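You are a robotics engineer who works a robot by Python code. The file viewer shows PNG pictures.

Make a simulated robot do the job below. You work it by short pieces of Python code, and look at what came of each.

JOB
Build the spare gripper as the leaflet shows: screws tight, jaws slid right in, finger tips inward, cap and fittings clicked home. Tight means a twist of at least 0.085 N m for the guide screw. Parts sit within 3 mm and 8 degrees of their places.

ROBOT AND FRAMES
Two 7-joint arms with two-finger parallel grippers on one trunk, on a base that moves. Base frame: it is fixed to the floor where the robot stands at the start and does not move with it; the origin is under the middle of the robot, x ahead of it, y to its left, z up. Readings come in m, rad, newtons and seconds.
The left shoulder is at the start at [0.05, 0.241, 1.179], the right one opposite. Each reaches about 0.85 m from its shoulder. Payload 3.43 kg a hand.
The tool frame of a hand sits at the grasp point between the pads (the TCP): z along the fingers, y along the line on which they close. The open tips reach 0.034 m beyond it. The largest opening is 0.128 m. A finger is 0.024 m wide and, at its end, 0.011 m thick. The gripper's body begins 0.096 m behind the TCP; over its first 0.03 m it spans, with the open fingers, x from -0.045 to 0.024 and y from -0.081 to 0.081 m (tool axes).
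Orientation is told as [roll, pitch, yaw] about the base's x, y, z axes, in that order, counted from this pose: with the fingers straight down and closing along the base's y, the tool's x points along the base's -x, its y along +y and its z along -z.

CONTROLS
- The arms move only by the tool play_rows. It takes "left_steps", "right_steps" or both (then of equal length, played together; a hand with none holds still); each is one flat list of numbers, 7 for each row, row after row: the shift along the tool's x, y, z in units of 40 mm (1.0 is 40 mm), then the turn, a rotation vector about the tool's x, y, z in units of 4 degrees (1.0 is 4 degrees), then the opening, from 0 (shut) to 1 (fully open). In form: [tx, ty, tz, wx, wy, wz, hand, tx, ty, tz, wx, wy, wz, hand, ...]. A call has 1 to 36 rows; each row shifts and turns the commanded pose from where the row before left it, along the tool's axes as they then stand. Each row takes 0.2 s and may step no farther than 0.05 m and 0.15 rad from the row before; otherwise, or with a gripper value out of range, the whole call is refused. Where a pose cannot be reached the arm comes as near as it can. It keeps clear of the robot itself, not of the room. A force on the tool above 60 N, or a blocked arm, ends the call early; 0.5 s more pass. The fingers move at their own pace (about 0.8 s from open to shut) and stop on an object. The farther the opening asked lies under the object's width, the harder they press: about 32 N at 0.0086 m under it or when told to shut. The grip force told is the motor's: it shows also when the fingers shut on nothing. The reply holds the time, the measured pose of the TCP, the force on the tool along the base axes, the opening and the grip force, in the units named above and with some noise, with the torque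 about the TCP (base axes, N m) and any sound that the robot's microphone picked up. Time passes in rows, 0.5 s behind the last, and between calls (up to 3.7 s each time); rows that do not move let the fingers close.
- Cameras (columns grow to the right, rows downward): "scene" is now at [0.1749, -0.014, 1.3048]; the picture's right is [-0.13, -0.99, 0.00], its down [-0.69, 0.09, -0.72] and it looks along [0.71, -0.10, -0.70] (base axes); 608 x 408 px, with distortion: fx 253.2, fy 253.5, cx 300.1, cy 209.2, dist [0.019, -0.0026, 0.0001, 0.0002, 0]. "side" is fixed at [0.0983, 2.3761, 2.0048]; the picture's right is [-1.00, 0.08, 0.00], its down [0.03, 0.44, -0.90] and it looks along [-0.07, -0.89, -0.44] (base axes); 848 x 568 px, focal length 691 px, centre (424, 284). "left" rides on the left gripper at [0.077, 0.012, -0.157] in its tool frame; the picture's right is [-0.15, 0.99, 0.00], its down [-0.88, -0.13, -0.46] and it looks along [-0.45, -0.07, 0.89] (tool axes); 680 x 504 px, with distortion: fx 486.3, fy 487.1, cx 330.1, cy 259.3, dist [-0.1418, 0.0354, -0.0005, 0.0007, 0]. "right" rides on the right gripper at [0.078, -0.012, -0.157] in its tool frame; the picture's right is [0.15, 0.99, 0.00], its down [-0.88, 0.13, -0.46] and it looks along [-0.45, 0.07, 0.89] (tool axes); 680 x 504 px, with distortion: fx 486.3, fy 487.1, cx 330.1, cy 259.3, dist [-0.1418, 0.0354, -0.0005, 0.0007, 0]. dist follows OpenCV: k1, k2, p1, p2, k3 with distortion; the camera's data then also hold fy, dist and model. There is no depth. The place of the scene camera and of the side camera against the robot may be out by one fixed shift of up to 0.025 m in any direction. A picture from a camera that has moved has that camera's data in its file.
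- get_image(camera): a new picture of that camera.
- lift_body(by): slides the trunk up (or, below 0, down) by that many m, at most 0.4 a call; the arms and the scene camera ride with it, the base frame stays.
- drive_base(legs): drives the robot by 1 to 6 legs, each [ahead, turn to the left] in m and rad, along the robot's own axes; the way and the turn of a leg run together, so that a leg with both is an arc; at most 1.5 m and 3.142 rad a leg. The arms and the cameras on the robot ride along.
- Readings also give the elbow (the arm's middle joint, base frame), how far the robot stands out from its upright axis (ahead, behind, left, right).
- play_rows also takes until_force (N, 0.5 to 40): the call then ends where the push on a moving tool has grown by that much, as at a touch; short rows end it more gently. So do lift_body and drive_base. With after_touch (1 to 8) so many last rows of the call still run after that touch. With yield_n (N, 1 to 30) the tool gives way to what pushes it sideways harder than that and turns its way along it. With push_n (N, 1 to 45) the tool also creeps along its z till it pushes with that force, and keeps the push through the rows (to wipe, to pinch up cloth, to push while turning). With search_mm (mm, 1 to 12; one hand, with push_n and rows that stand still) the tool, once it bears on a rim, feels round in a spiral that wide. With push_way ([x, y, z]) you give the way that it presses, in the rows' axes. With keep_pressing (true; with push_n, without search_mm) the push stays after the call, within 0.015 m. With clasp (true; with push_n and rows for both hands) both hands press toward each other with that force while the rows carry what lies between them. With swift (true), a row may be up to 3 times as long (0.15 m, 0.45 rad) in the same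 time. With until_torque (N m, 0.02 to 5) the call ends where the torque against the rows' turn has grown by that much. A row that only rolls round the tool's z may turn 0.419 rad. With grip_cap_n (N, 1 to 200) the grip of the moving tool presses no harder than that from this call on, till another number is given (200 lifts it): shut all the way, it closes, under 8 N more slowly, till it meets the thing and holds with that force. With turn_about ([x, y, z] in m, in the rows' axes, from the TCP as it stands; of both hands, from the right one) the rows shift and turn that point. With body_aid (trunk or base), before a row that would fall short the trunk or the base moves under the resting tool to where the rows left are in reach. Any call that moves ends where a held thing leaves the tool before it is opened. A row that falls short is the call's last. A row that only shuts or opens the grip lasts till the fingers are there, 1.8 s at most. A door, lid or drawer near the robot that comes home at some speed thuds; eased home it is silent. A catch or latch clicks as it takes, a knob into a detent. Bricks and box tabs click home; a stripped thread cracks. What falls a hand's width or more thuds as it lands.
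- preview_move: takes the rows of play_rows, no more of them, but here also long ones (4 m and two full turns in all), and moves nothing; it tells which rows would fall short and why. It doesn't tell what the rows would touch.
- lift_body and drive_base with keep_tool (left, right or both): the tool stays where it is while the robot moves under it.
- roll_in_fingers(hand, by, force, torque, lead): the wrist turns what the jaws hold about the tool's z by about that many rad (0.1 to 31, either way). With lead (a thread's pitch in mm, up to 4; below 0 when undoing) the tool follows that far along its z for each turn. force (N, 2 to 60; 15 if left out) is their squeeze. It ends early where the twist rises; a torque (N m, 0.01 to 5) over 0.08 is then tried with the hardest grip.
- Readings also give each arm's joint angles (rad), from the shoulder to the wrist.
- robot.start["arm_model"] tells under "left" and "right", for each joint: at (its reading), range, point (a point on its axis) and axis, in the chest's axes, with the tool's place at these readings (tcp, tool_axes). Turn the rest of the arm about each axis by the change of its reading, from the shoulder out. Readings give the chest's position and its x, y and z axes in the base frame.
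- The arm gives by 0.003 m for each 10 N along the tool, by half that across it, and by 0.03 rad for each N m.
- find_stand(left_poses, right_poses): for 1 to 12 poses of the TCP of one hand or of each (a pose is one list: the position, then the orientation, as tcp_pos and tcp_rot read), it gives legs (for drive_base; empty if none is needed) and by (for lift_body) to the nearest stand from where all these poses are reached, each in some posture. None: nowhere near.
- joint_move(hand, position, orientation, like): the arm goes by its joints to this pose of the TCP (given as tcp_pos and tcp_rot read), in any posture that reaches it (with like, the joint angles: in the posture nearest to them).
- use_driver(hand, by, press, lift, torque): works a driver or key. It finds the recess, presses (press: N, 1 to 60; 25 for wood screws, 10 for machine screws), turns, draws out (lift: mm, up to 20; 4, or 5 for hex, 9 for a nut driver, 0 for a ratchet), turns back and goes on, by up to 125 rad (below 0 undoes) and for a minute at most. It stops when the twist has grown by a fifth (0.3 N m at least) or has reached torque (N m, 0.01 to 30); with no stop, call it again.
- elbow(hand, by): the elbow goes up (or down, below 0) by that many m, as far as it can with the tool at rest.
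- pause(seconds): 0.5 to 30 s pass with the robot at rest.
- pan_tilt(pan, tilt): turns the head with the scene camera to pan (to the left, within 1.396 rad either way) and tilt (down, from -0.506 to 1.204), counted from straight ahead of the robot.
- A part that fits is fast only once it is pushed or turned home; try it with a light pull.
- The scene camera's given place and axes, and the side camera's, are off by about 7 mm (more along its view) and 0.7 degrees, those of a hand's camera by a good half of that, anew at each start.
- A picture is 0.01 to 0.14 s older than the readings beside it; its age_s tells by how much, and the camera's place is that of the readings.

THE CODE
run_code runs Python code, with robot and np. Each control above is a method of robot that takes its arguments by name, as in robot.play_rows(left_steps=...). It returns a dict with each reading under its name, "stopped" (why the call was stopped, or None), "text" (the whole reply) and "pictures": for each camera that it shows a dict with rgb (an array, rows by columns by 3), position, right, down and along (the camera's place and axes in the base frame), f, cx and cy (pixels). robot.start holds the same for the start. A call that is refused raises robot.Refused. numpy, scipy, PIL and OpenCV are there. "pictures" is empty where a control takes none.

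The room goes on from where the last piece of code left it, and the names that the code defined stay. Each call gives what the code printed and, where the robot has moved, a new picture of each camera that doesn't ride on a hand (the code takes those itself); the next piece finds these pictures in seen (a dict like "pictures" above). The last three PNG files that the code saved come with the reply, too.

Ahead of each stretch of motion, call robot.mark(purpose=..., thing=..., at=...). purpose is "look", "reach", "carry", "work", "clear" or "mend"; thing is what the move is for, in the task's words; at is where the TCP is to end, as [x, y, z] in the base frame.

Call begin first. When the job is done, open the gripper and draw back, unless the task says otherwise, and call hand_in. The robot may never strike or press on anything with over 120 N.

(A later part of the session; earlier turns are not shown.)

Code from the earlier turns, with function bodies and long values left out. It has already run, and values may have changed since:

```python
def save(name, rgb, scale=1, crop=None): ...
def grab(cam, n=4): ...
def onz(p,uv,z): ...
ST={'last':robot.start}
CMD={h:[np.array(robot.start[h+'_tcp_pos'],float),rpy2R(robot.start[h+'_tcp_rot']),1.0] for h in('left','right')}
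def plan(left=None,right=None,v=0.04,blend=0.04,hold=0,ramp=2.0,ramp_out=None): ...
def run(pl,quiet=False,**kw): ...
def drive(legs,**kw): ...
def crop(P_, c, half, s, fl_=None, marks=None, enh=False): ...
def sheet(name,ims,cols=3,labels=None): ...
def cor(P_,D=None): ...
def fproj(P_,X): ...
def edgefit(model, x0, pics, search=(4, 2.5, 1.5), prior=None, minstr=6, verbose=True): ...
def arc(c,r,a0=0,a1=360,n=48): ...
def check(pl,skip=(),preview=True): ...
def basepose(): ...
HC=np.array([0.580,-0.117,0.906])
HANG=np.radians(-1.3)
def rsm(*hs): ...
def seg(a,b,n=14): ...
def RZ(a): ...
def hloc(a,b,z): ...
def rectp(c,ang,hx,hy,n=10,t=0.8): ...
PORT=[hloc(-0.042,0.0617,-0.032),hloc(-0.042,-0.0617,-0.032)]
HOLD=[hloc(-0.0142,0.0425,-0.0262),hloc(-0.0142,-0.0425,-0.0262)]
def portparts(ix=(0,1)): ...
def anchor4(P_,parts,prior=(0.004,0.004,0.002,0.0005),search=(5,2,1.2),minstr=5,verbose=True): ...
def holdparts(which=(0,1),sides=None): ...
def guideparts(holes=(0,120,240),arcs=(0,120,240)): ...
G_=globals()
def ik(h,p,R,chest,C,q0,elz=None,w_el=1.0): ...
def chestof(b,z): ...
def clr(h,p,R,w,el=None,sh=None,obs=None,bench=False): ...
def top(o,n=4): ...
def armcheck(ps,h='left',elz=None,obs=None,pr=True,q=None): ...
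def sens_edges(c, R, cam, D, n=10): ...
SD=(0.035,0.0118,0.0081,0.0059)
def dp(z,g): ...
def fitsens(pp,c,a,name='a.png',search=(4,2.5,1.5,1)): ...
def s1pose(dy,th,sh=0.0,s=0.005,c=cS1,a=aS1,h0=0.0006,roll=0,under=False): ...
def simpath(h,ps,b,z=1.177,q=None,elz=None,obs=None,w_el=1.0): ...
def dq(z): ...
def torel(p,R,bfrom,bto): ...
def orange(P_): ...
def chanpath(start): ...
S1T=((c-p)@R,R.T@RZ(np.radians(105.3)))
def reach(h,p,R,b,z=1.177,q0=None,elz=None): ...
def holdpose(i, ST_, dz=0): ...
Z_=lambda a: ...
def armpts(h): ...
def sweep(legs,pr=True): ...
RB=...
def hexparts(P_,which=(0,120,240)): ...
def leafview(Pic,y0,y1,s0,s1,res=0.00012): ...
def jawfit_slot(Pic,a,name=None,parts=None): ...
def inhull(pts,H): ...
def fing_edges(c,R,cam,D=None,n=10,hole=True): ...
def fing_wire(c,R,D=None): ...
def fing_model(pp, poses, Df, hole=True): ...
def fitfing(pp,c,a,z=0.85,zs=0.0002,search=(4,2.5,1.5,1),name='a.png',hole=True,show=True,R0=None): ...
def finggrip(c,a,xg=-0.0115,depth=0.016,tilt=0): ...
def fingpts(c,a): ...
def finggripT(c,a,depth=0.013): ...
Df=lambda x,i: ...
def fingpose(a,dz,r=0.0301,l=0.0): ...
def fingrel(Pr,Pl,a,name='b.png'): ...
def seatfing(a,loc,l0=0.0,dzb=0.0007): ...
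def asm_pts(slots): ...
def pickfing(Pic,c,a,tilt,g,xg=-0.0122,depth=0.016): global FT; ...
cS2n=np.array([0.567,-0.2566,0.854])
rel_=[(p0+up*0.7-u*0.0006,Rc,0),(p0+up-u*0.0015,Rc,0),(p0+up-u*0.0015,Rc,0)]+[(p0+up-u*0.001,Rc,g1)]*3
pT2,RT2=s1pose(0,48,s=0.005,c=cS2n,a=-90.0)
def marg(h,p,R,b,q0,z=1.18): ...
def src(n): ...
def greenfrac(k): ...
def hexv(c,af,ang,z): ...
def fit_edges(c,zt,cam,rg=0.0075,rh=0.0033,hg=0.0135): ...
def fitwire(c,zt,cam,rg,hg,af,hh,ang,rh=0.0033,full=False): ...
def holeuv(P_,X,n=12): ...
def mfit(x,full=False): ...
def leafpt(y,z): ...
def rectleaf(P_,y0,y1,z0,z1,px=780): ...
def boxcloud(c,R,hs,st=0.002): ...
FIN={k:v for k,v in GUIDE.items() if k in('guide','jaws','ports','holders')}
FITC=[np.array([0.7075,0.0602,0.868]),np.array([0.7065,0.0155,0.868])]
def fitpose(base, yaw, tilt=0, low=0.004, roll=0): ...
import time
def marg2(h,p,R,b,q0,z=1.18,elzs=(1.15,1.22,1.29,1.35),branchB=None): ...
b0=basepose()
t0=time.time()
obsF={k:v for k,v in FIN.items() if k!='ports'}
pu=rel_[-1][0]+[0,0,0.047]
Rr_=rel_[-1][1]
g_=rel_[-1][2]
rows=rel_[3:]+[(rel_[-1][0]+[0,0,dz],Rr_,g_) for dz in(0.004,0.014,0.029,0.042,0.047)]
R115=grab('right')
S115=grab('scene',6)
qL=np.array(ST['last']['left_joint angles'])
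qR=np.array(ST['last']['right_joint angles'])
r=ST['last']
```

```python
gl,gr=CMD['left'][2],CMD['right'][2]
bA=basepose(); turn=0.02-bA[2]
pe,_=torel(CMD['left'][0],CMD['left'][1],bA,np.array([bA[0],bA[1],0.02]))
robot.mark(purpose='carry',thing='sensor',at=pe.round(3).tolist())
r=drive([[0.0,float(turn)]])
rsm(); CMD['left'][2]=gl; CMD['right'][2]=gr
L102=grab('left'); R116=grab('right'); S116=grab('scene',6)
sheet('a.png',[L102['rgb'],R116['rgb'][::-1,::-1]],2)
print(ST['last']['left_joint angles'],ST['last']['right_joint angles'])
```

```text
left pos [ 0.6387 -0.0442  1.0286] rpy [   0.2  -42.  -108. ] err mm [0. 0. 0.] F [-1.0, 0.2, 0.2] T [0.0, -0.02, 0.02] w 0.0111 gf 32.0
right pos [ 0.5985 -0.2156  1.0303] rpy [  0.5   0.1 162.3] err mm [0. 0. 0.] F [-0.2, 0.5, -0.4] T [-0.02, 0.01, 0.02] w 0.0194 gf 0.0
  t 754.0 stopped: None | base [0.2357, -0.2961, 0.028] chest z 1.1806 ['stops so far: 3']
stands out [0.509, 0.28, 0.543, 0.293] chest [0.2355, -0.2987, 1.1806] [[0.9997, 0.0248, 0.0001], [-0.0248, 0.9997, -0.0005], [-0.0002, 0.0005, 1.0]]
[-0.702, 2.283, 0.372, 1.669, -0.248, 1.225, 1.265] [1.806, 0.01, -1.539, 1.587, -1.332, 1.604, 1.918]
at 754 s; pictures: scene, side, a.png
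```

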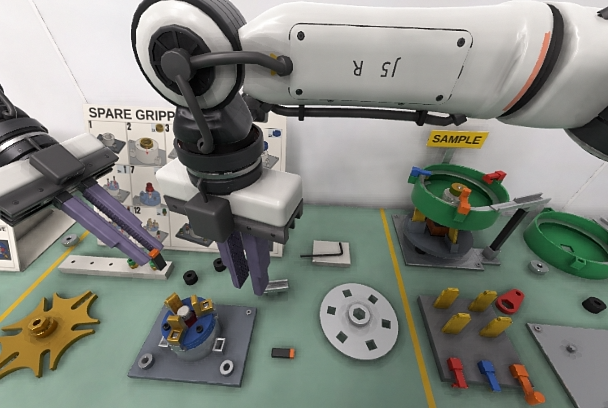

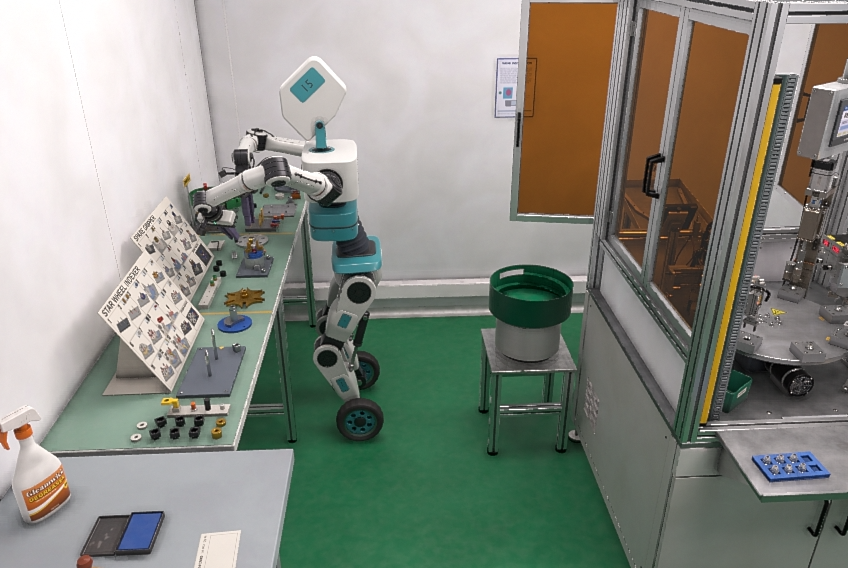

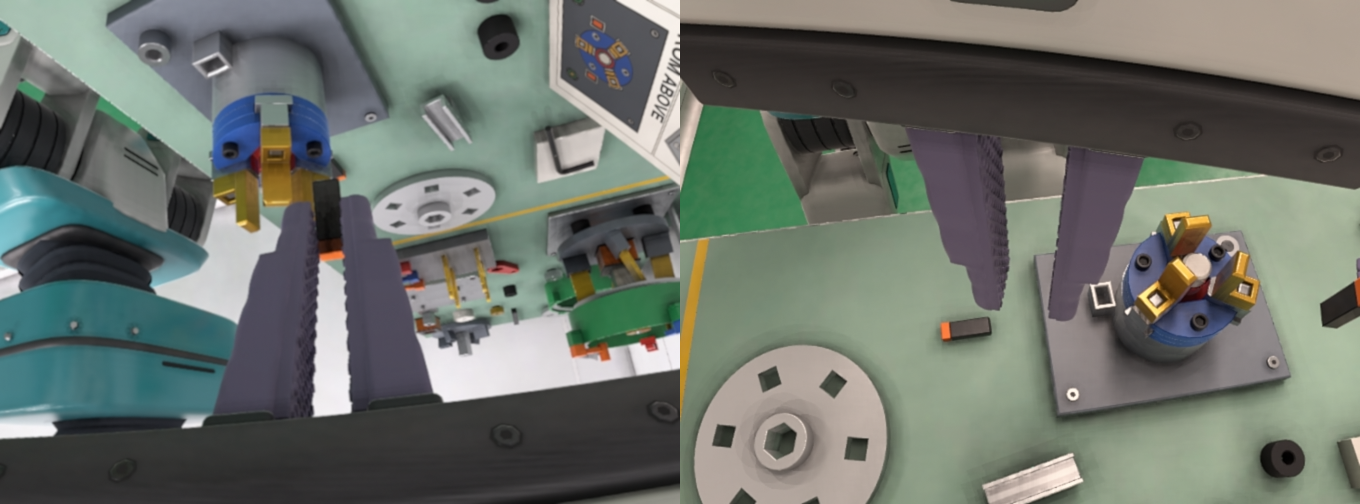

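```python
A1=anchor4(L102,portparts((0,))+holdparts((0,)),search=(7,3,1.5)); print('L shift',(A1['shift']*1e3).round(1))
A2=anchor4(R116,holdparts((1,))+guideparts(holes=()),search=(7,3,1.5)); print('R shift',(A2['shift']*1e3).round(1))
cS2m,aS2m=fitsens([A2],cS2n,-90,'b.png')
sheet('a.png',[crop(A1,fproj(A1,HOLD[0])[0],100,4,fl_=False,marks=[fproj(A1,p[0]) for p in portparts((0,))+holdparts((0,))+guideparts(holes=())])[0],
               crop(A2,fproj(A2,HOLD[1])[0],100,4,marks=[fproj(A2,p[0]) for p in portparts((0,))+holdparts((1,))+guideparts(holes=())])[0]],2)
ph,Rh=holdpose(0,S1T,0.008); ph=ph+[0,0.006,0]
pT2,RT2=s1pose(0,48,s=0.005,c=cS2n,a=-90); print(pT2,ph)
ppre=pT2-RT2[:,2]*0.012+[0,0,0.016]
pl=plan(left=[(ph+[0.008,0.018,0.05],Rh,None),(ph,Rh,None)],right=[(ppre+[0,-0.01,0.05],RT2,0.024/0.128),(ppre,RT2,0.024/0.128)],v=0.035,blend=0.04,hold=1)
check(pl)
obsS={k:v for k,v in FIN.items() if k!='sens'}
oL=armcheck(pl['left'],'left',obs=obsS,pr=False); oR=armcheck(pl['right'],'right',obs={**obsS,**RB},pr=False)
for o in oL[::2]+oR[::2]: print(*o)
```

```text
fit [-0.001, 0.00142, 0.00118, -0.00156] sd(mm) [0.5  0.55 0.66 0.4 ] n 71 med px 0.19
L shift [-1.   1.4  1.2 -1.6]
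fit [-0.00226, 0.00203, -0.00176, 0.00092] sd(mm) [0.16 0.13 0.42 0.27] n 97 med px 0.24
R shift [-2.3  2.  -1.8  0.9]
fit [0.56548, -0.2581, -0.1579] sd(mm) [0.07 0.09 0.73] n 45 med px 0.13
sensor [ 0.5655 -0.2581  0.854 ] -90.5
[ 0.567  -0.2863  0.8823] [ 0.5679 -0.04    0.9352]
left 22 rows; min clearance [(15.0, 'housing', 4, 20), (15.0, 'housing', 4, 21), (16.7, 'housing', 4, 19)]
right 22 rows; min clearance [(85.5, 'rod', 7, 0), (86.5, 'rod', 7, 1), (88.2, 'rod', 7, 2)]
every row is in reach
0 0.0 [0.419, 0.18, 1.327] [('tip-/brass', 43.9), ('tip+/brass', 46.3), ('fin-/brass', 71.5)] [-0.69, 2.27, 0.37, 1.68, -0.26, 1.22, 1.27]
2 0.0 [0.407, 0.186, 1.327] [('tip-/brass', 37.4), ('tip+/brass', 39.8), ('fin-/brass', 65.1)] [-0.64, 2.24, 0.31, 1.74, -0.27, 1.17, 1.29]
4 0.0 [0.393, 0.193, 1.327] [('tip-/brass', 30.5), ('tip+/brass', 32.9), ('tip-/jaws', 59.3)] [-0.58, 2.21, 0.24, 1.81, -0.27, 1.11, 1.31]
6 0.0 [0.379, 0.199, 1.327] [('tip-/brass', 25.6), ('tip+/brass', 26.2), ('tip-/jaws', 53.9)] [-0.52, 2.18, 0.16, 1.87, -0.28, 1.06, 1.32]
8 0.0 [0.365, 0.204, 1.327] [('tip+/brass', 21.6), ('tip-/brass', 21.9), ('tip+/jaws', 49.7)] [-0.45, 2.15, 0.07, 1.93, -0.29, 1.0, 1.34]
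10 0.0 [0.355, 0.207, 1.327] [('tip+/brass', 19.4), ('tip-/brass', 22.3), ('tip+/jaws', 45.0)] [-0.39, 2.14, -0.02, 1.98, -0.3, 0.95, 1.34]
12 0.0 [0.35, 0.208, 1.327] [('tip+/brass', 19.4), ('tip-/brass', 25.3), ('tip+/jaws', 38.2)] [-0.36, 2.13, -0.08, 2.01, -0.29, 0.9, 1.33]
14 0.0 [0.352, 0.208, 1.327] [('tip+/brass', 19.1), ('tip-/brass', 26.9), ('tip+/jaws', 29.5)] [-0.38, 2.14, -0.11, 2.04, -0.28, 0.85, 1.3]
16 0.0 [0.361, 0.205, 1.327] [('tip+/brass', 16.9), ('tip+/jaws', 20.4), ('tip+/guide', 20.7)] [-0.42, 2.16, -0.11, 2.05, -0.25, 0.8, 1.25]
18 0.0 [0.373, 0.201, 1.327] [('tip+/guide', 11.5), ('tip-/guide', 13.2), ('tip+/brass', 15.8)] [-0.48, 2.18, -0.1, 2.06, -0.2, 0.75, 1.19]
20 0.0 [0.379, 0.199, 1.327] [('tip+/guide', 9.0), ('tip-/guide', 11.1), ('tip+/jaws', 14.1)] [-0.52, 2.19, -0.1, 2.07, -0.17, 0.72, 1.16]
0 0.0 [0.592, -0.517, 1.255] [('tip-/brass', 44.1), ('fin-/brass', 63.2), ('tip+/brass', 71.4)] [1.81, 0.02, -1.55, 1.62, -1.34, 1.59, 1.91]
2 0.0 [0.593, -0.542, 1.255] [('tip-/brass', 47.6), ('fin-/brass', 63.5), ('tip-/jaws', 72.7)] [1.81, 0.1, -1.56, 1.77, -1.42, 1.5, 1.81]
4 0.0 [0.591, -0.571, 1.255] [('tip-/brass', 53.5), ('fin-/brass', 66.8), ('tip-/jaws', 74.0)] [1.82, 0.19, -1.59, 1.93, -1.51, 1.39, 1.68]
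6 0.0 [0.586, -0.602, 1.255] [('tip-/brass', 57.6), ('fin-/brass', 70.6), ('tip-/jaws', 75.6)] [1.82, 0.29, -1.63, 2.07, -1.61, 1.26, 1.54]
8 0.0 [0.577, -0.634, 1.255] [('tip-/brass', 63.3), ('fin-/brass', 77.1), ('tip+/brass', 92.4)] [1.84, 0.4, -1.7, 2.19, -1.7, 1.11, 1.38]
10 0.0 [0.565, -0.666, 1.255] [('tip-/brass', 72.0), ('fin-/brass', 87.3), ('tip+/brass', 95.9)] [1.86, 0.51, -1.79, 2.28, -1.8, 0.94, 1.19]
12 0.0 [0.549, -0.695, 1.255] [('tip-/brass', 83.5), ('tip+/brass', 99.7), ('fin-/brass', 100.6)] [1.88, 0.61, -1.91, 2.34, -1.87, 0.75, 0.97]
14 0.0 [0.533, -0.719, 1.255] [('wrist/orange', 208.7), ('fore/orange', 209.8), ('flange/orange', 219.7)] [1.91, 0.7, -2.05, 2.35, -1.87, 0.54, 0.67]
16 0.0 [0.521, -0.734, 1.255] [('wrist/orange', 181.0), ('fore/orange', 188.2), ('flange/orange', 192.7)] [1.94, 0.76, -2.18, 2.33, -1.69, 0.36, 0.19]
18 0.0 [0.525, -0.729, 1.255] [('wrist/orange', 158.9), ('fore/orange', 164.2), ('flange/orange', 170.6)] [1.94, 0.73, -2.32, 2.27, -1.34, 0.2, -0.38]
20 0.0 [0.545, -0.702, 1.255] [('wrist/orange', 148.9), ('fore/orange', 155.9), ('wrist/bowl', 168.9)] [1.92, 0.62, -2.43, 2.22, -1.61, 0.05, -0.13]
at 754 s; pictures: scene, side, b.png, a.png
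```

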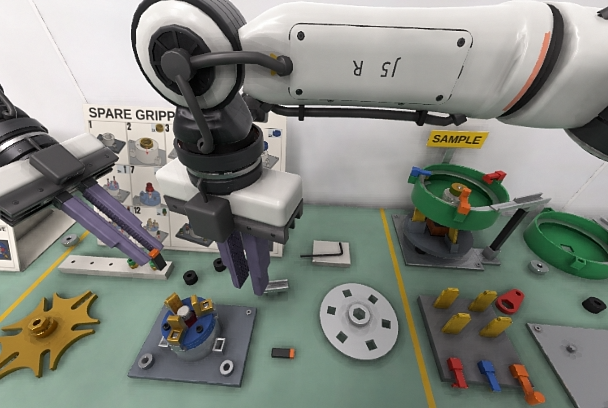

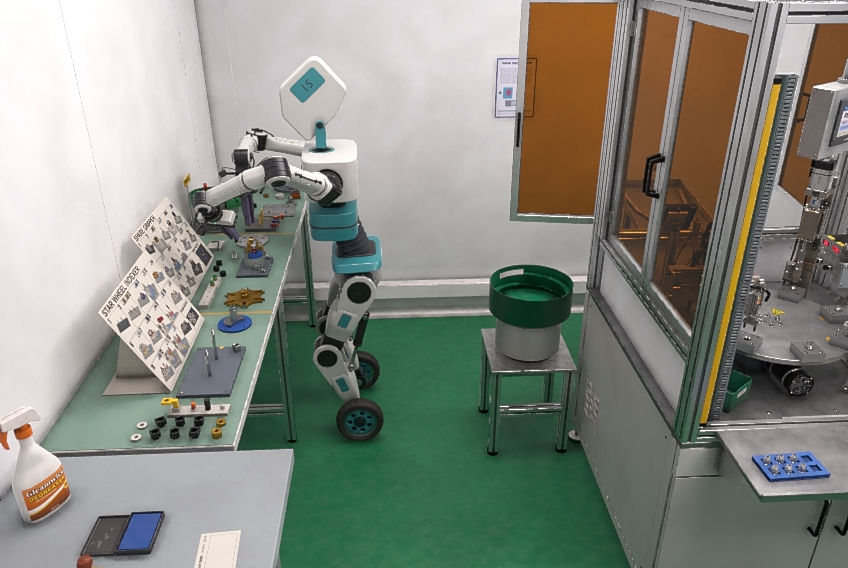

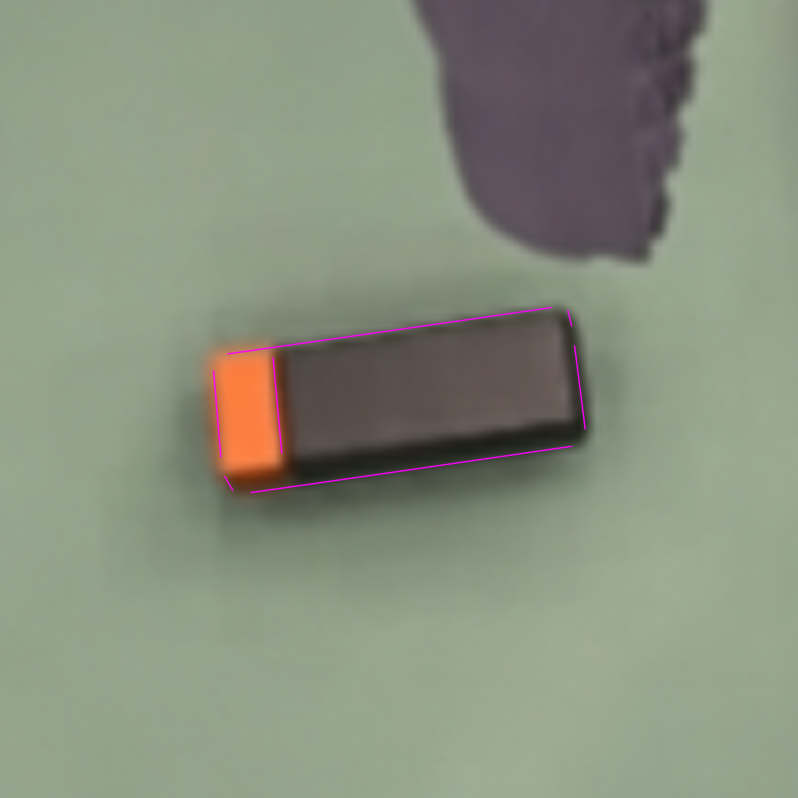

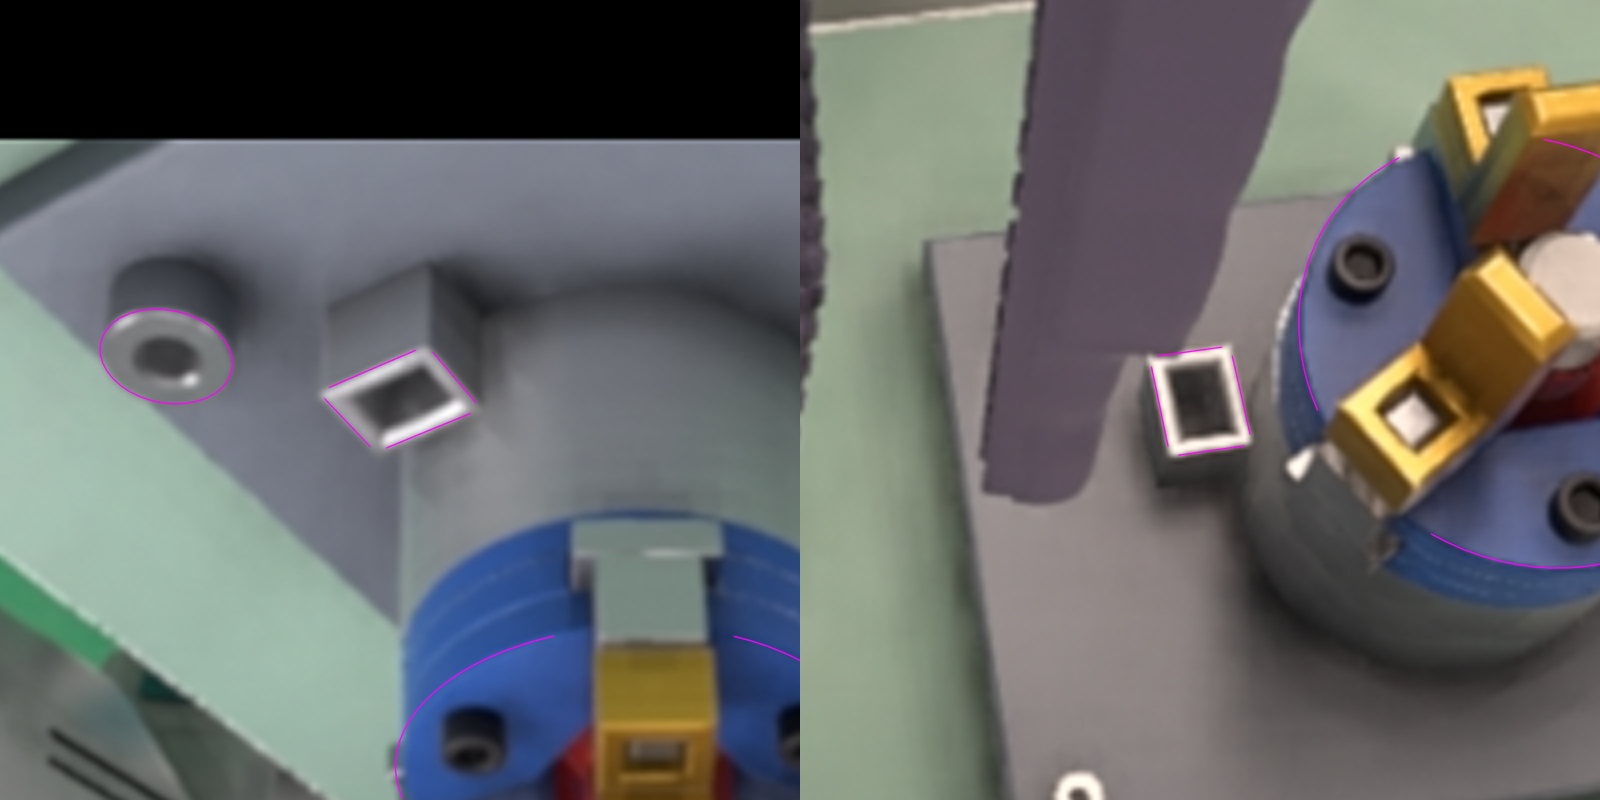

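```python
robot.mark(purpose='carry',thing='sensor',at=ph.round(4).tolist())
r=run(pl)
L103=grab('left',6); R117=grab('right',6); S117=grab('scene',6)
print(r['left_joint angles'],r['right_joint angles'],r['left_elbow'],r['right_elbow'])
sheet('a.png',[L103['rgb'][::-1,::-1],R117['rgb']],2)
A1=anchor4(L103,portparts((0,))+holdparts((0,)),search=(7,3,1.5)); print('L shift',(A1['shift']*1e3).round(1))
pt,Rt=A1['tool']; cs,Rs=pt+Rt@S1T[0],Rt@S1T[1]
print('sensor bottom vs holder',((cs-Rs[:,0]*0.0175-HOLD[0])*1e3).round(1),'axis',Rs[:,0].round(3),'width dir',Rs[:,1].round(3))
mk=[fproj(A1,p[0]) for p in portparts((0,))+holdparts((0,))+guideparts(holes=())]+[fproj(A1,e) for e in sens_edges(cs,Rs,A1['position'],SD)]
sheet('b.png',[crop(A1,fproj(A1,HOLD[0]+[0,0,0.01])[0],100,4,fl_=True,marks=mk)[0],crop(A1,fproj(A1,HOLD[0]+[0,0,0.01])[0],100,4,fl_=True,enh=True)[0]],2)
```

```text
left pos [ 0.5687 -0.0415  0.9345] rpy [ -0.2 -41.9 -91. ] err mm [ 0.8 -1.5 -0.7] F [0.3, -0.2, -0.3] T [0.0, 0.03, -0.02] w 0.0111 gf 31.9
right pos [ 0.5688 -0.2942  0.9075] rpy [ -0.1  48.  -90. ] err mm [1.8 1.1 1.2] F [0.9, -0.1, 0.9] T [0.0, -0.01, 0.02] w 0.0238 gf 0.0
  t 758.5 stopped: None | base [0.2358, -0.2962, 0.028] chest z 1.1826 ["left joints allow a turn about the tool's z of: [4.712, -2.269]", "right joints allow a turn about the tool's z of: [3.316, -4.014]", 'stops so far: 3']
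[-0.517, 2.016, 0.009, 2.061, -0.463, 0.773, 1.414] [1.353, 0.864, -1.777, 2.21, -1.696, 0.541, -0.286] [0.3528, 0.2247, 1.2911] [0.5052, -0.7574, 1.131]
fit [-9e-05, 0.00152, 0.00136, -0.00012] sd(mm) [0.21 0.79 0.55 0.4 ] n 61 med px 0.29
L shift [-0.1  1.5  1.4 -0.1]
sensor bottom vs holder [-0.3  3.9  6.6] axis [ 0.004 -0.003  1.   ] width dir [ 1.    -0.019 -0.004]
at 759 s; pictures: scene, side, a.png, b.png
```

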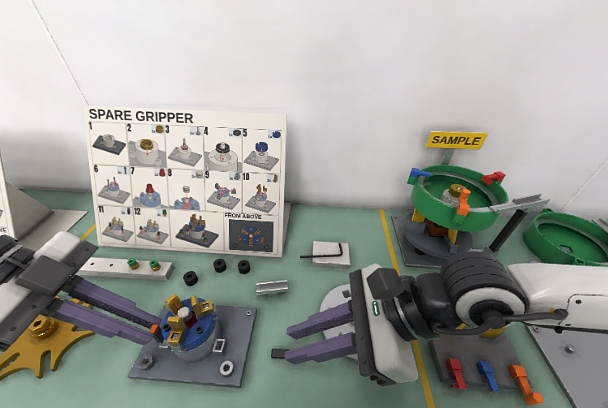

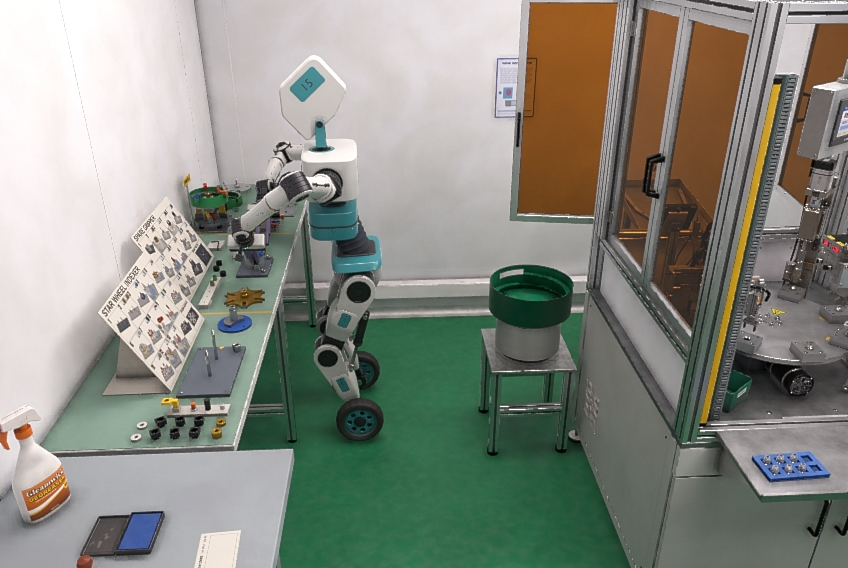

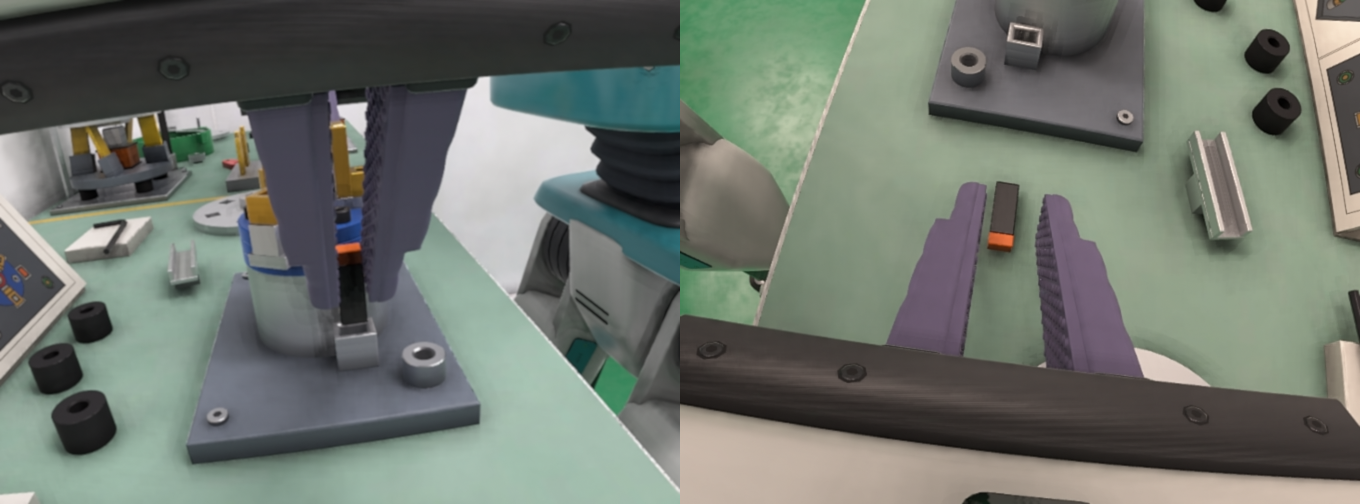

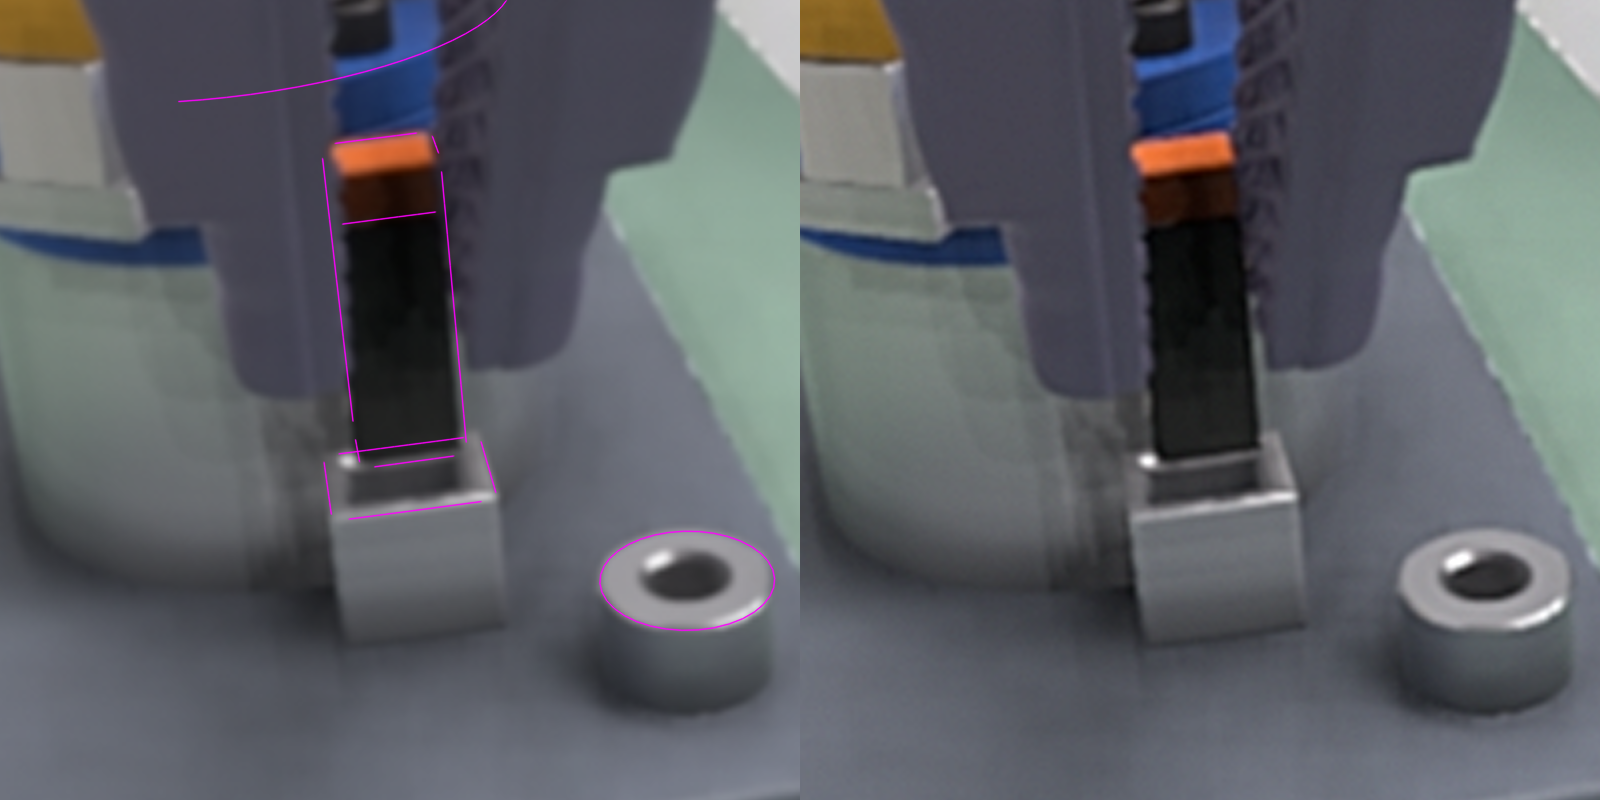

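```python
print([k for k in G_ if 'plat' in k.lower() or k.startswith('PL')])
AS=anchor4(S117,portparts()+holdparts((1,))+guideparts(holes=(),arcs=(240,)),prior=(0.004,0.004,0.003,0.0005),search=(3,1.5,1)); print('S shift',(AS['shift']*1e3).round(1))
mk=[fproj(AS,p[0]) for p in portparts()+holdparts()+guideparts(holes=())]+[fproj(AS,e) for e in sens_edges(cs,Rs,AS['position'],SD)]
sheet('a.png',[crop(AS,fproj(AS,HOLD[0]+[0,-0.01,0.01])[0],40,10,marks=mk)[0],crop(AS,fproj(AS,HOLD[0]+[0,-0.01,0.01])[0],40,10,enh=True)[0]],2)
A5=anchor4(R115,portparts()+guideparts(holes=()),search=(5,2,1.2))
def loc(X): return RZ(-HANG)@(X-HC)
save('b.png',R115['rgb'][::-1,::-1],2)
```

```text
[]
fit [-0.0014, 0.00167, 0.00188, 0.00057] sd(mm) [0.29 0.35 0.91 0.19] n 123 med px 0.14
S shift [-1.4  1.7  1.9  0.6]
fit [-0.00087, 0.0007, 0.00042, 0.00021] sd(mm) [0.07 0.05 0.22 0.09] n 127 med px 0.16
at 759 s; pictures: a.png, b.png
```

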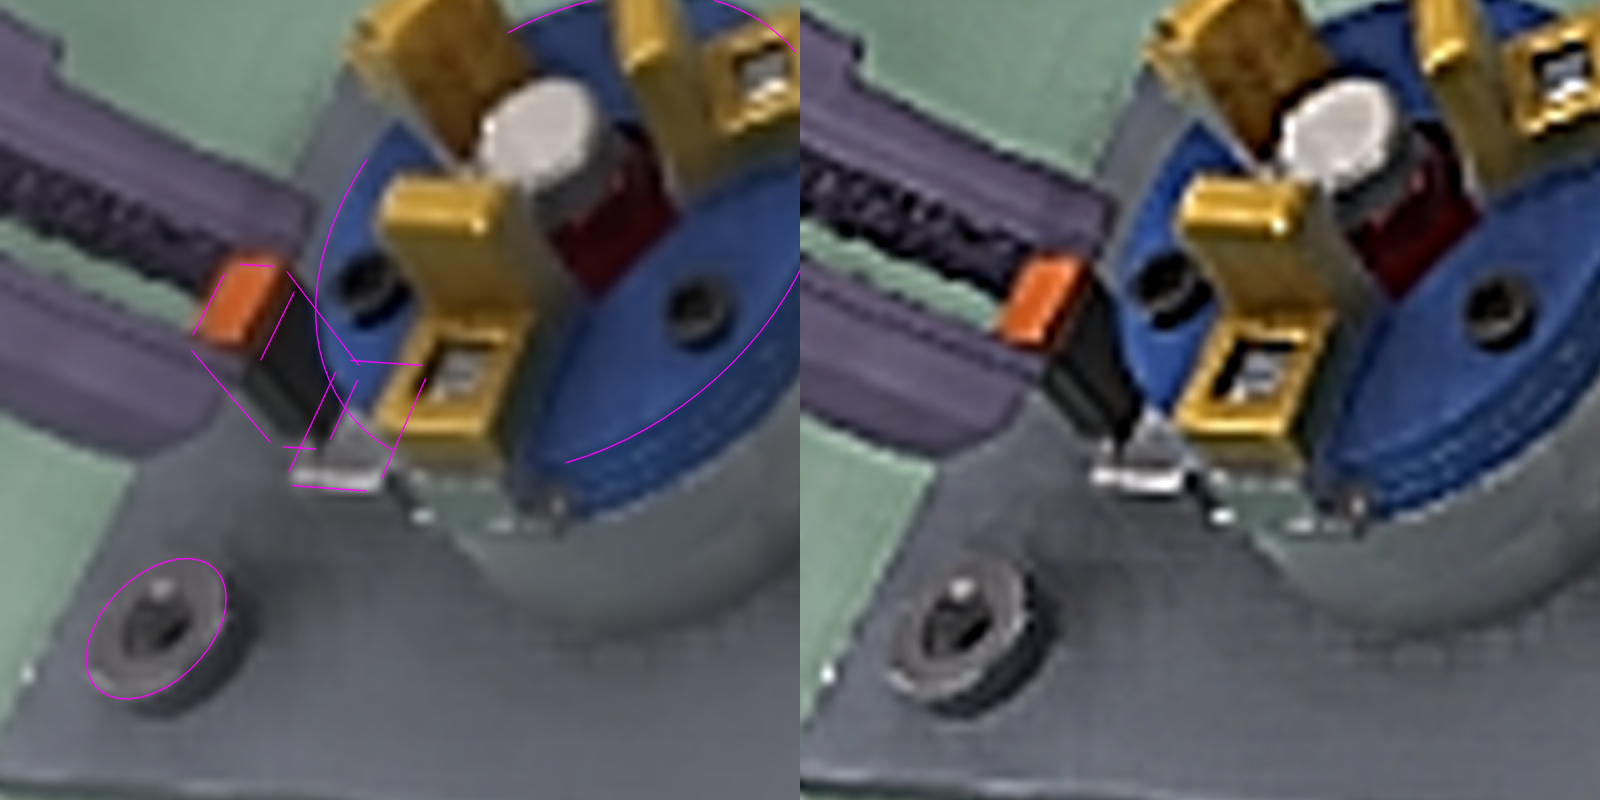

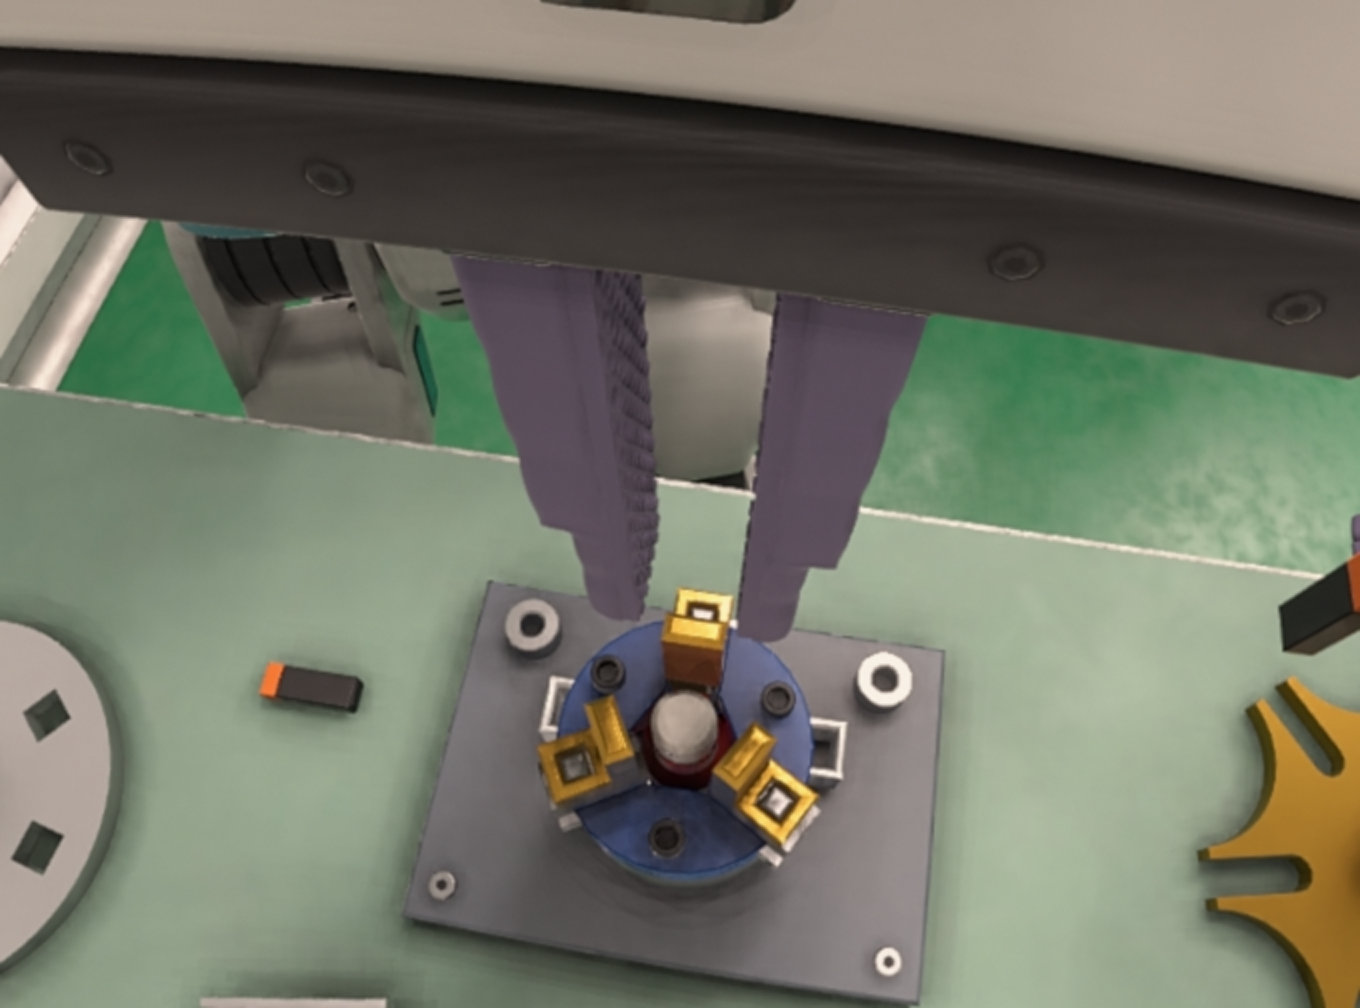

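```python
def raw(P_,u,v,s=2,fl=True): 
    H,W=P_['rgb'].shape[:2]; u=(u+0.5)/s-0.5; v=(v+0.5)/s-0.5
    return np.array([W-1-u,H-1-v]) if fl else np.array([u,v])
for z in(0.860,0.862):
    print([ (loc(onz(A5,raw(A5,*uv),z))*1e3).round(1).tolist() for uv in((489,581),(944,651),(918,1003),(405,914))])
print([ (loc(onz(A5,raw(A5,*uv),0.864))*1e3).round(1).tolist() for uv in((442,885),(888,961))])
A1=anchor4(L103,portparts((0,))+holdparts((0,)),search=(7,3,1.5),verbose=False)
for z in(0.860,0.862):
    print([ (loc(onz(A1,raw(A1,*uv,s=1),z))*1e3).round(1).tolist() for uv in((188,444),(479,405))])
print((loc(HOLD[0])*1e3).round(1),(loc(HOLD[1])*1e3).round(1))
```

```text
[[-60.1, -84.5, -46.0], [-59.7, 84.4, -46.0], [58.7, 84.1, -46.0], [58.6, -83.8, -46.0]]
[[-59.4, -83.9, -44.0], [-59.0, 84.0, -44.0], [58.7, 83.7, -44.0], [58.6, -83.2, -44.0]]
[[47.5, -72.9, -42.0], [47.4, 72.6, -42.0]]
[[58.9, 82.9, -46.0], [-59.7, 83.3, -46.0]]
[[58.0, 85.2, -44.0], [-58.8, 85.6, -44.0]]
[-14.2  42.5 -26.2] [-14.2 -42.5 -26.2]
at 759 s; pictures: none, as the robot has not moved
```

```python
def plateparts(sides=(0,1,2,3),PLt=None,rng=None):
    a0,a1,bh,zt=PLT if PLt is None else PLt; E=[((a1,-bh),(a1,bh)),((a1,bh),(a0,bh)),((a0,bh),(a0,-bh)),((a0,-bh),(a1,-bh))]; out=[]
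    for j in sides:
        t0,t1=(0.04,0.96) if rng is None or j not in rng else rng[j]
        A,B=hloc(*E[j][0],zt),hloc(*E[j][1],zt); out.append((seg(A+(B-A)*t0,A+(B-A)*t1,24),))
    return out
def boltparts(ix=(0,1),B=None):
    a,b_,z,r_=BOLT if B is None else B; return [(arc(hloc(a,b_*(1,-1)[i],z),r_,n=20),) for i in ix]
PLT=[-0.059,0.0587,0.0838,-0.0445]; BOLT=[0.0475,0.0727,-0.042,0.0045]
specs=[('R115',dict(pl=(0,1,2,3),rng={2:(0.04,0.3)},bolt=(0,1),port=(0,1),hold={0:(0,1,2)},g=1)),
       ('R116',dict(pl=(0,),rng={},bolt=(0,1),port=(),hold={1:(0,1,2,3)},g=1)),
       ('R117',dict(pl=(0,2,3),rng={0:(0.02,0.5),2:(0.55,0.98)},bolt=(1,),port=(1,),hold={1:(0,1,2,3)},g=0)),
       ('L102',dict(pl=(0,2),rng={2:(0.03,0.45)},bolt=(1,),port=(0,),hold={0:(0,1,2,3)},g=0)),
       ('L103',dict(pl=(0,1,2),rng={0:(0.2,0.98),2:(0.02,0.6)},bolt=(0,),port=(0,),hold={0:(0,1,2)},g=0))]
Qs=[cor(G_[k]) for k,_ in specs]
def shared(x,sp):
    out=plateparts(sp['pl'],x[0:4],sp['rng'])+boltparts(sp['bolt'],x[4:8])
    out+=[(arc(hloc(x[8],x[9]*(1,-1)[i],x[10]),x[11],n=36),) for i in sp['port']]
    for i,sd in sp['hold'].items(): out+=[(q,) for j,q in enumerate(rectp(hloc(x[12],x[13]*(1,-1)[i],x[14]),HANG,x[15],x[16])) if j in sd]
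    if sp['g']: out+=guideparts(holes=())
    return out
def mb(x):
    out=[]
    for i,(k,sp) in enumerate(specs):
        d=x[17+4*i:21+4*i]; out+=[((pt[0]-HC)@RZ(d[3]*10).T+HC+d[:3],[i]) for pt in shared(x,sp)]
    return out
d0=[]
for (k,sp) in specs:
    x_=np.r_[PLT,BOLT,-0.042,0.0617,-0.032,0.0094,-0.0142,0.0425,-0.0262,0.0093,0.0073]
    d0+=list(anchor4(G_[k],shared(x_,sp),search=(6,3,1.5),verbose=False)['shift'])
xb=edgefit(mb,np.r_[x_,d0],Qs,search=(2.5,1.5,1.0),prior=[0.002]*17+[0.002,0.002,0.0015,0.0005]*5,minstr=4,verbose=False)
print((xb[:17]*1e3).round(2)); print((xb[17:].reshape(-1,4)*1e3).round(2))
M=mb(xb); ims=[]
for i,(k,sp) in enumerate(specs):
    c=fproj(Qs[i],HC-[0,0,0.035])[0]; ims.append(crop(Qs[i],c,170,1.55,fl_=bool(Qs[i]['down'][2]>0),marks=[fproj(Qs[i],e[0]) for e in M if e[1]==[i]])[0][:526,:526])
sheet('a.png',ims,3,[k for k,_ in specs])
```

```text
[-60.99  59.25  83.94 -47.71  47.42  73.14 -43.22   4.24 -42.7   62.05 -34.25   9.4  -14.86  42.54 -28.24   9.42   7.2 ]
[[-0.84  0.54  0.58  0.17]
 [-2.    2.21 -1.37  0.2 ]
 [-0.73  0.35  0.27  0.02]
 [-0.03  1.07  2.59  0.11]
 [ 0.44 -0.52  2.58 -0.08]]
at 759 s; pictures: a.png
```

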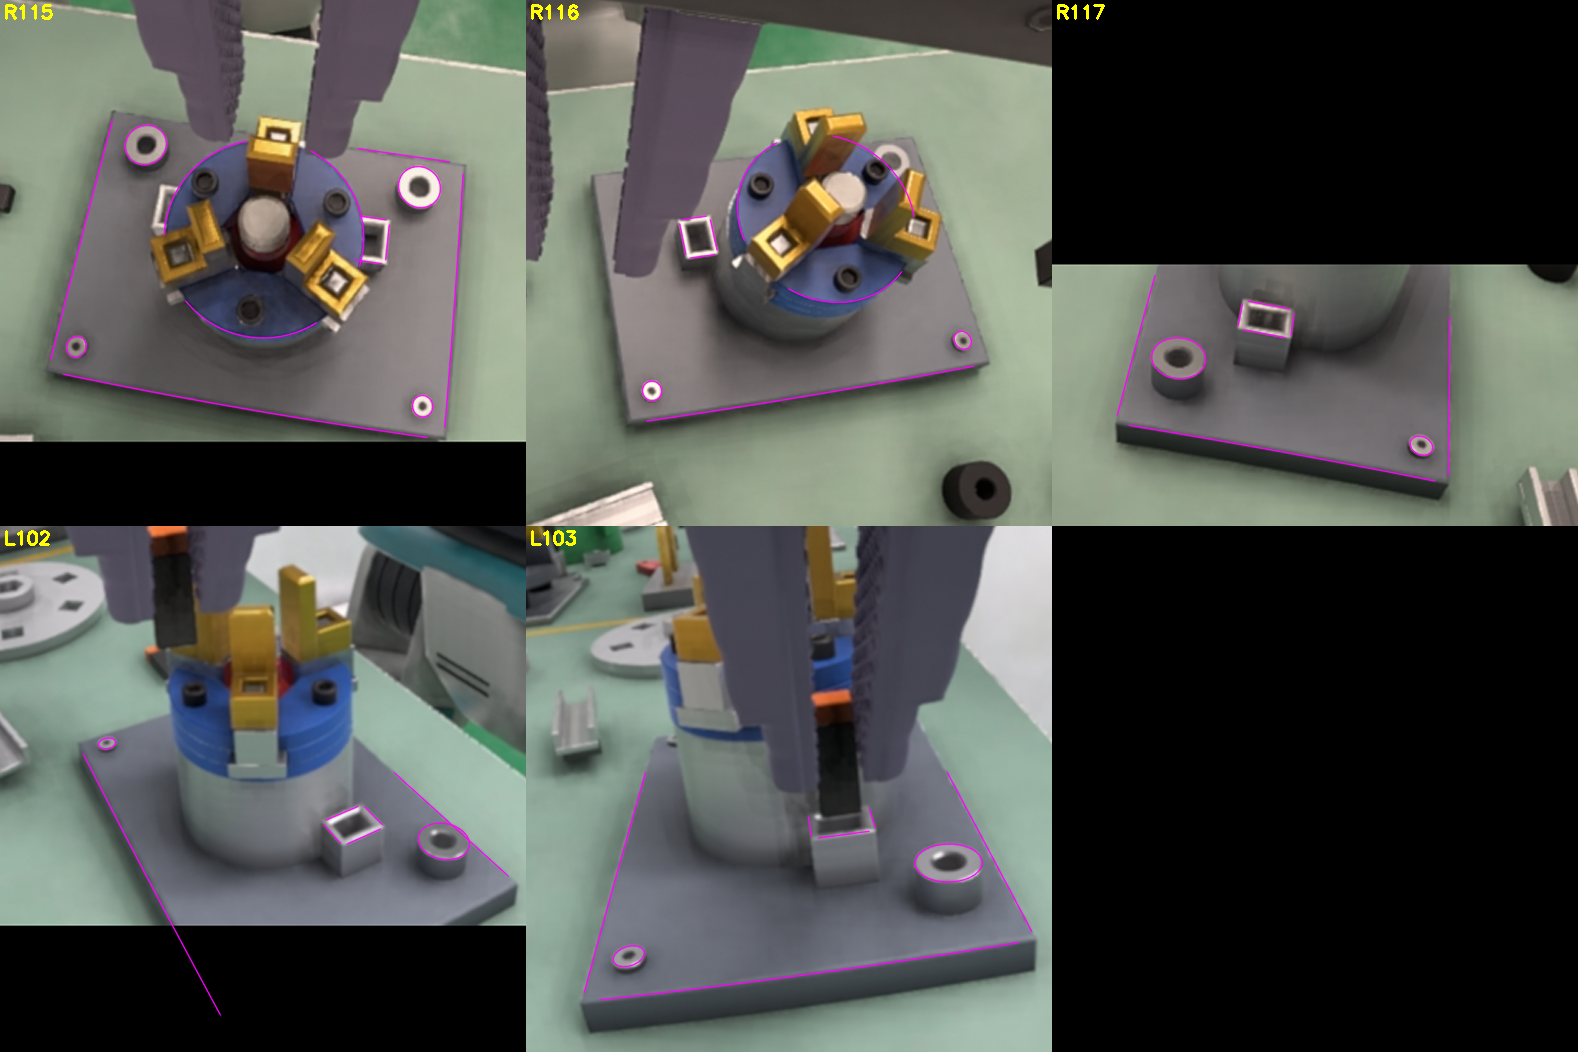

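```python
XB=xb[:17].copy()
HOLDn=[hloc(XB[12],XB[13]*s,XB[14]) for s in(1,-1)]; PORTn=[hloc(XB[8],XB[9]*s,XB[10]) for s in(1,-1)]
def anchorN(P_,pl=(),rng={},bolt=(),port=(),hold={},g=0,search=(5,2.5,1.2),prior=(0.004,0.004,0.003,0.0005),minstr=4,verbose=True):
    parts=shared(XB,dict(pl=pl,rng=rng,bolt=bolt,port=port,hold=hold,g=g)); Q=anchor4(P_,parts,prior,search,minstr,verbose); Q['parts']=parts; return Q
AL=anchorN(L103,**specs[4][1])
AS=anchorN(S117,pl=(1,2,3),rng={1:(0.7,0.98)},bolt=(1,),port=(0,1),hold={0:(2,),1:(0,1,2,3)},search=(3,1.5,1))
pt,Rt=AL['tool']; cs,Rs=pt+Rt@S1T[0],Rt@S1T[1]; print('left only',((cs-Rs[:,0]*0.0175-HOLDn[0])*1e3).round(1))
def topface(c,R,n=8):
    L,W,H,Lo=SD; P=lambda a,b:c+R@np.array([L/2,a,b]); 
    return [seg(P(-W*0.35,H/2),P(W*0.35,H/2),n),seg(P(-W*0.35,-H/2),P(W*0.35,-H/2),n),seg(P(W/2,-H*0.3),P(W/2,H*0.3),n),seg(P(-W/2,-H*0.3),P(-W/2,H*0.3),n)]
ms=lambda x:[(e,[0]) for e in topface(cs+x,Rs)]+[(e,[1]) for e in sens_edges(cs+x,Rs,AL['position'],SD)]
x=edgefit(ms,np.zeros(3),[AS,AL],search=(2,1.2,1),prior=[0.003]*3); print('both',((cs+x-Rs[:,0]*0.0175-HOLDn[0])*1e3).round(1))
mk=[fproj(AS,p[0]) for p in AS['parts']]+[fproj(AS,e) for e in topface(cs+x,Rs)+sens_edges(cs+x,Rs,AS['position'],SD)]
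sheet('a.png',[crop(AS,fproj(AS,HOLD[0]+[0,-0.0,0.01])[0],33,12,marks=mk)[0],crop(AL,fproj(AL,HOLD[0]+[0,0,0.01])[0],66,6,marks=[fproj(AL,p[0]) for p in AL['parts']]+[fproj(AL,e[0]) for e in ms(x) if e[1]==[1]])[0]],2)
```

```text
fit [0.00045, -0.00051, 0.00257, -5e-05] sd(mm) [0.06 0.13 0.09 0.1 ] n 150 med px 0.23
fit [-0.00069, 0.00172, 0.00422, 0.0003] sd(mm) [0.23 0.22 0.67 0.15] n 184 med px 0.15
left only [-0.1  5.8  7.4]
fit [0.00035, -0.00207, -0.00049] sd(mm) [0.05 0.16 0.11] n 65 med px 0.14
both [0.2 3.8 6.9]
at 759 s; pictures: a.png
```

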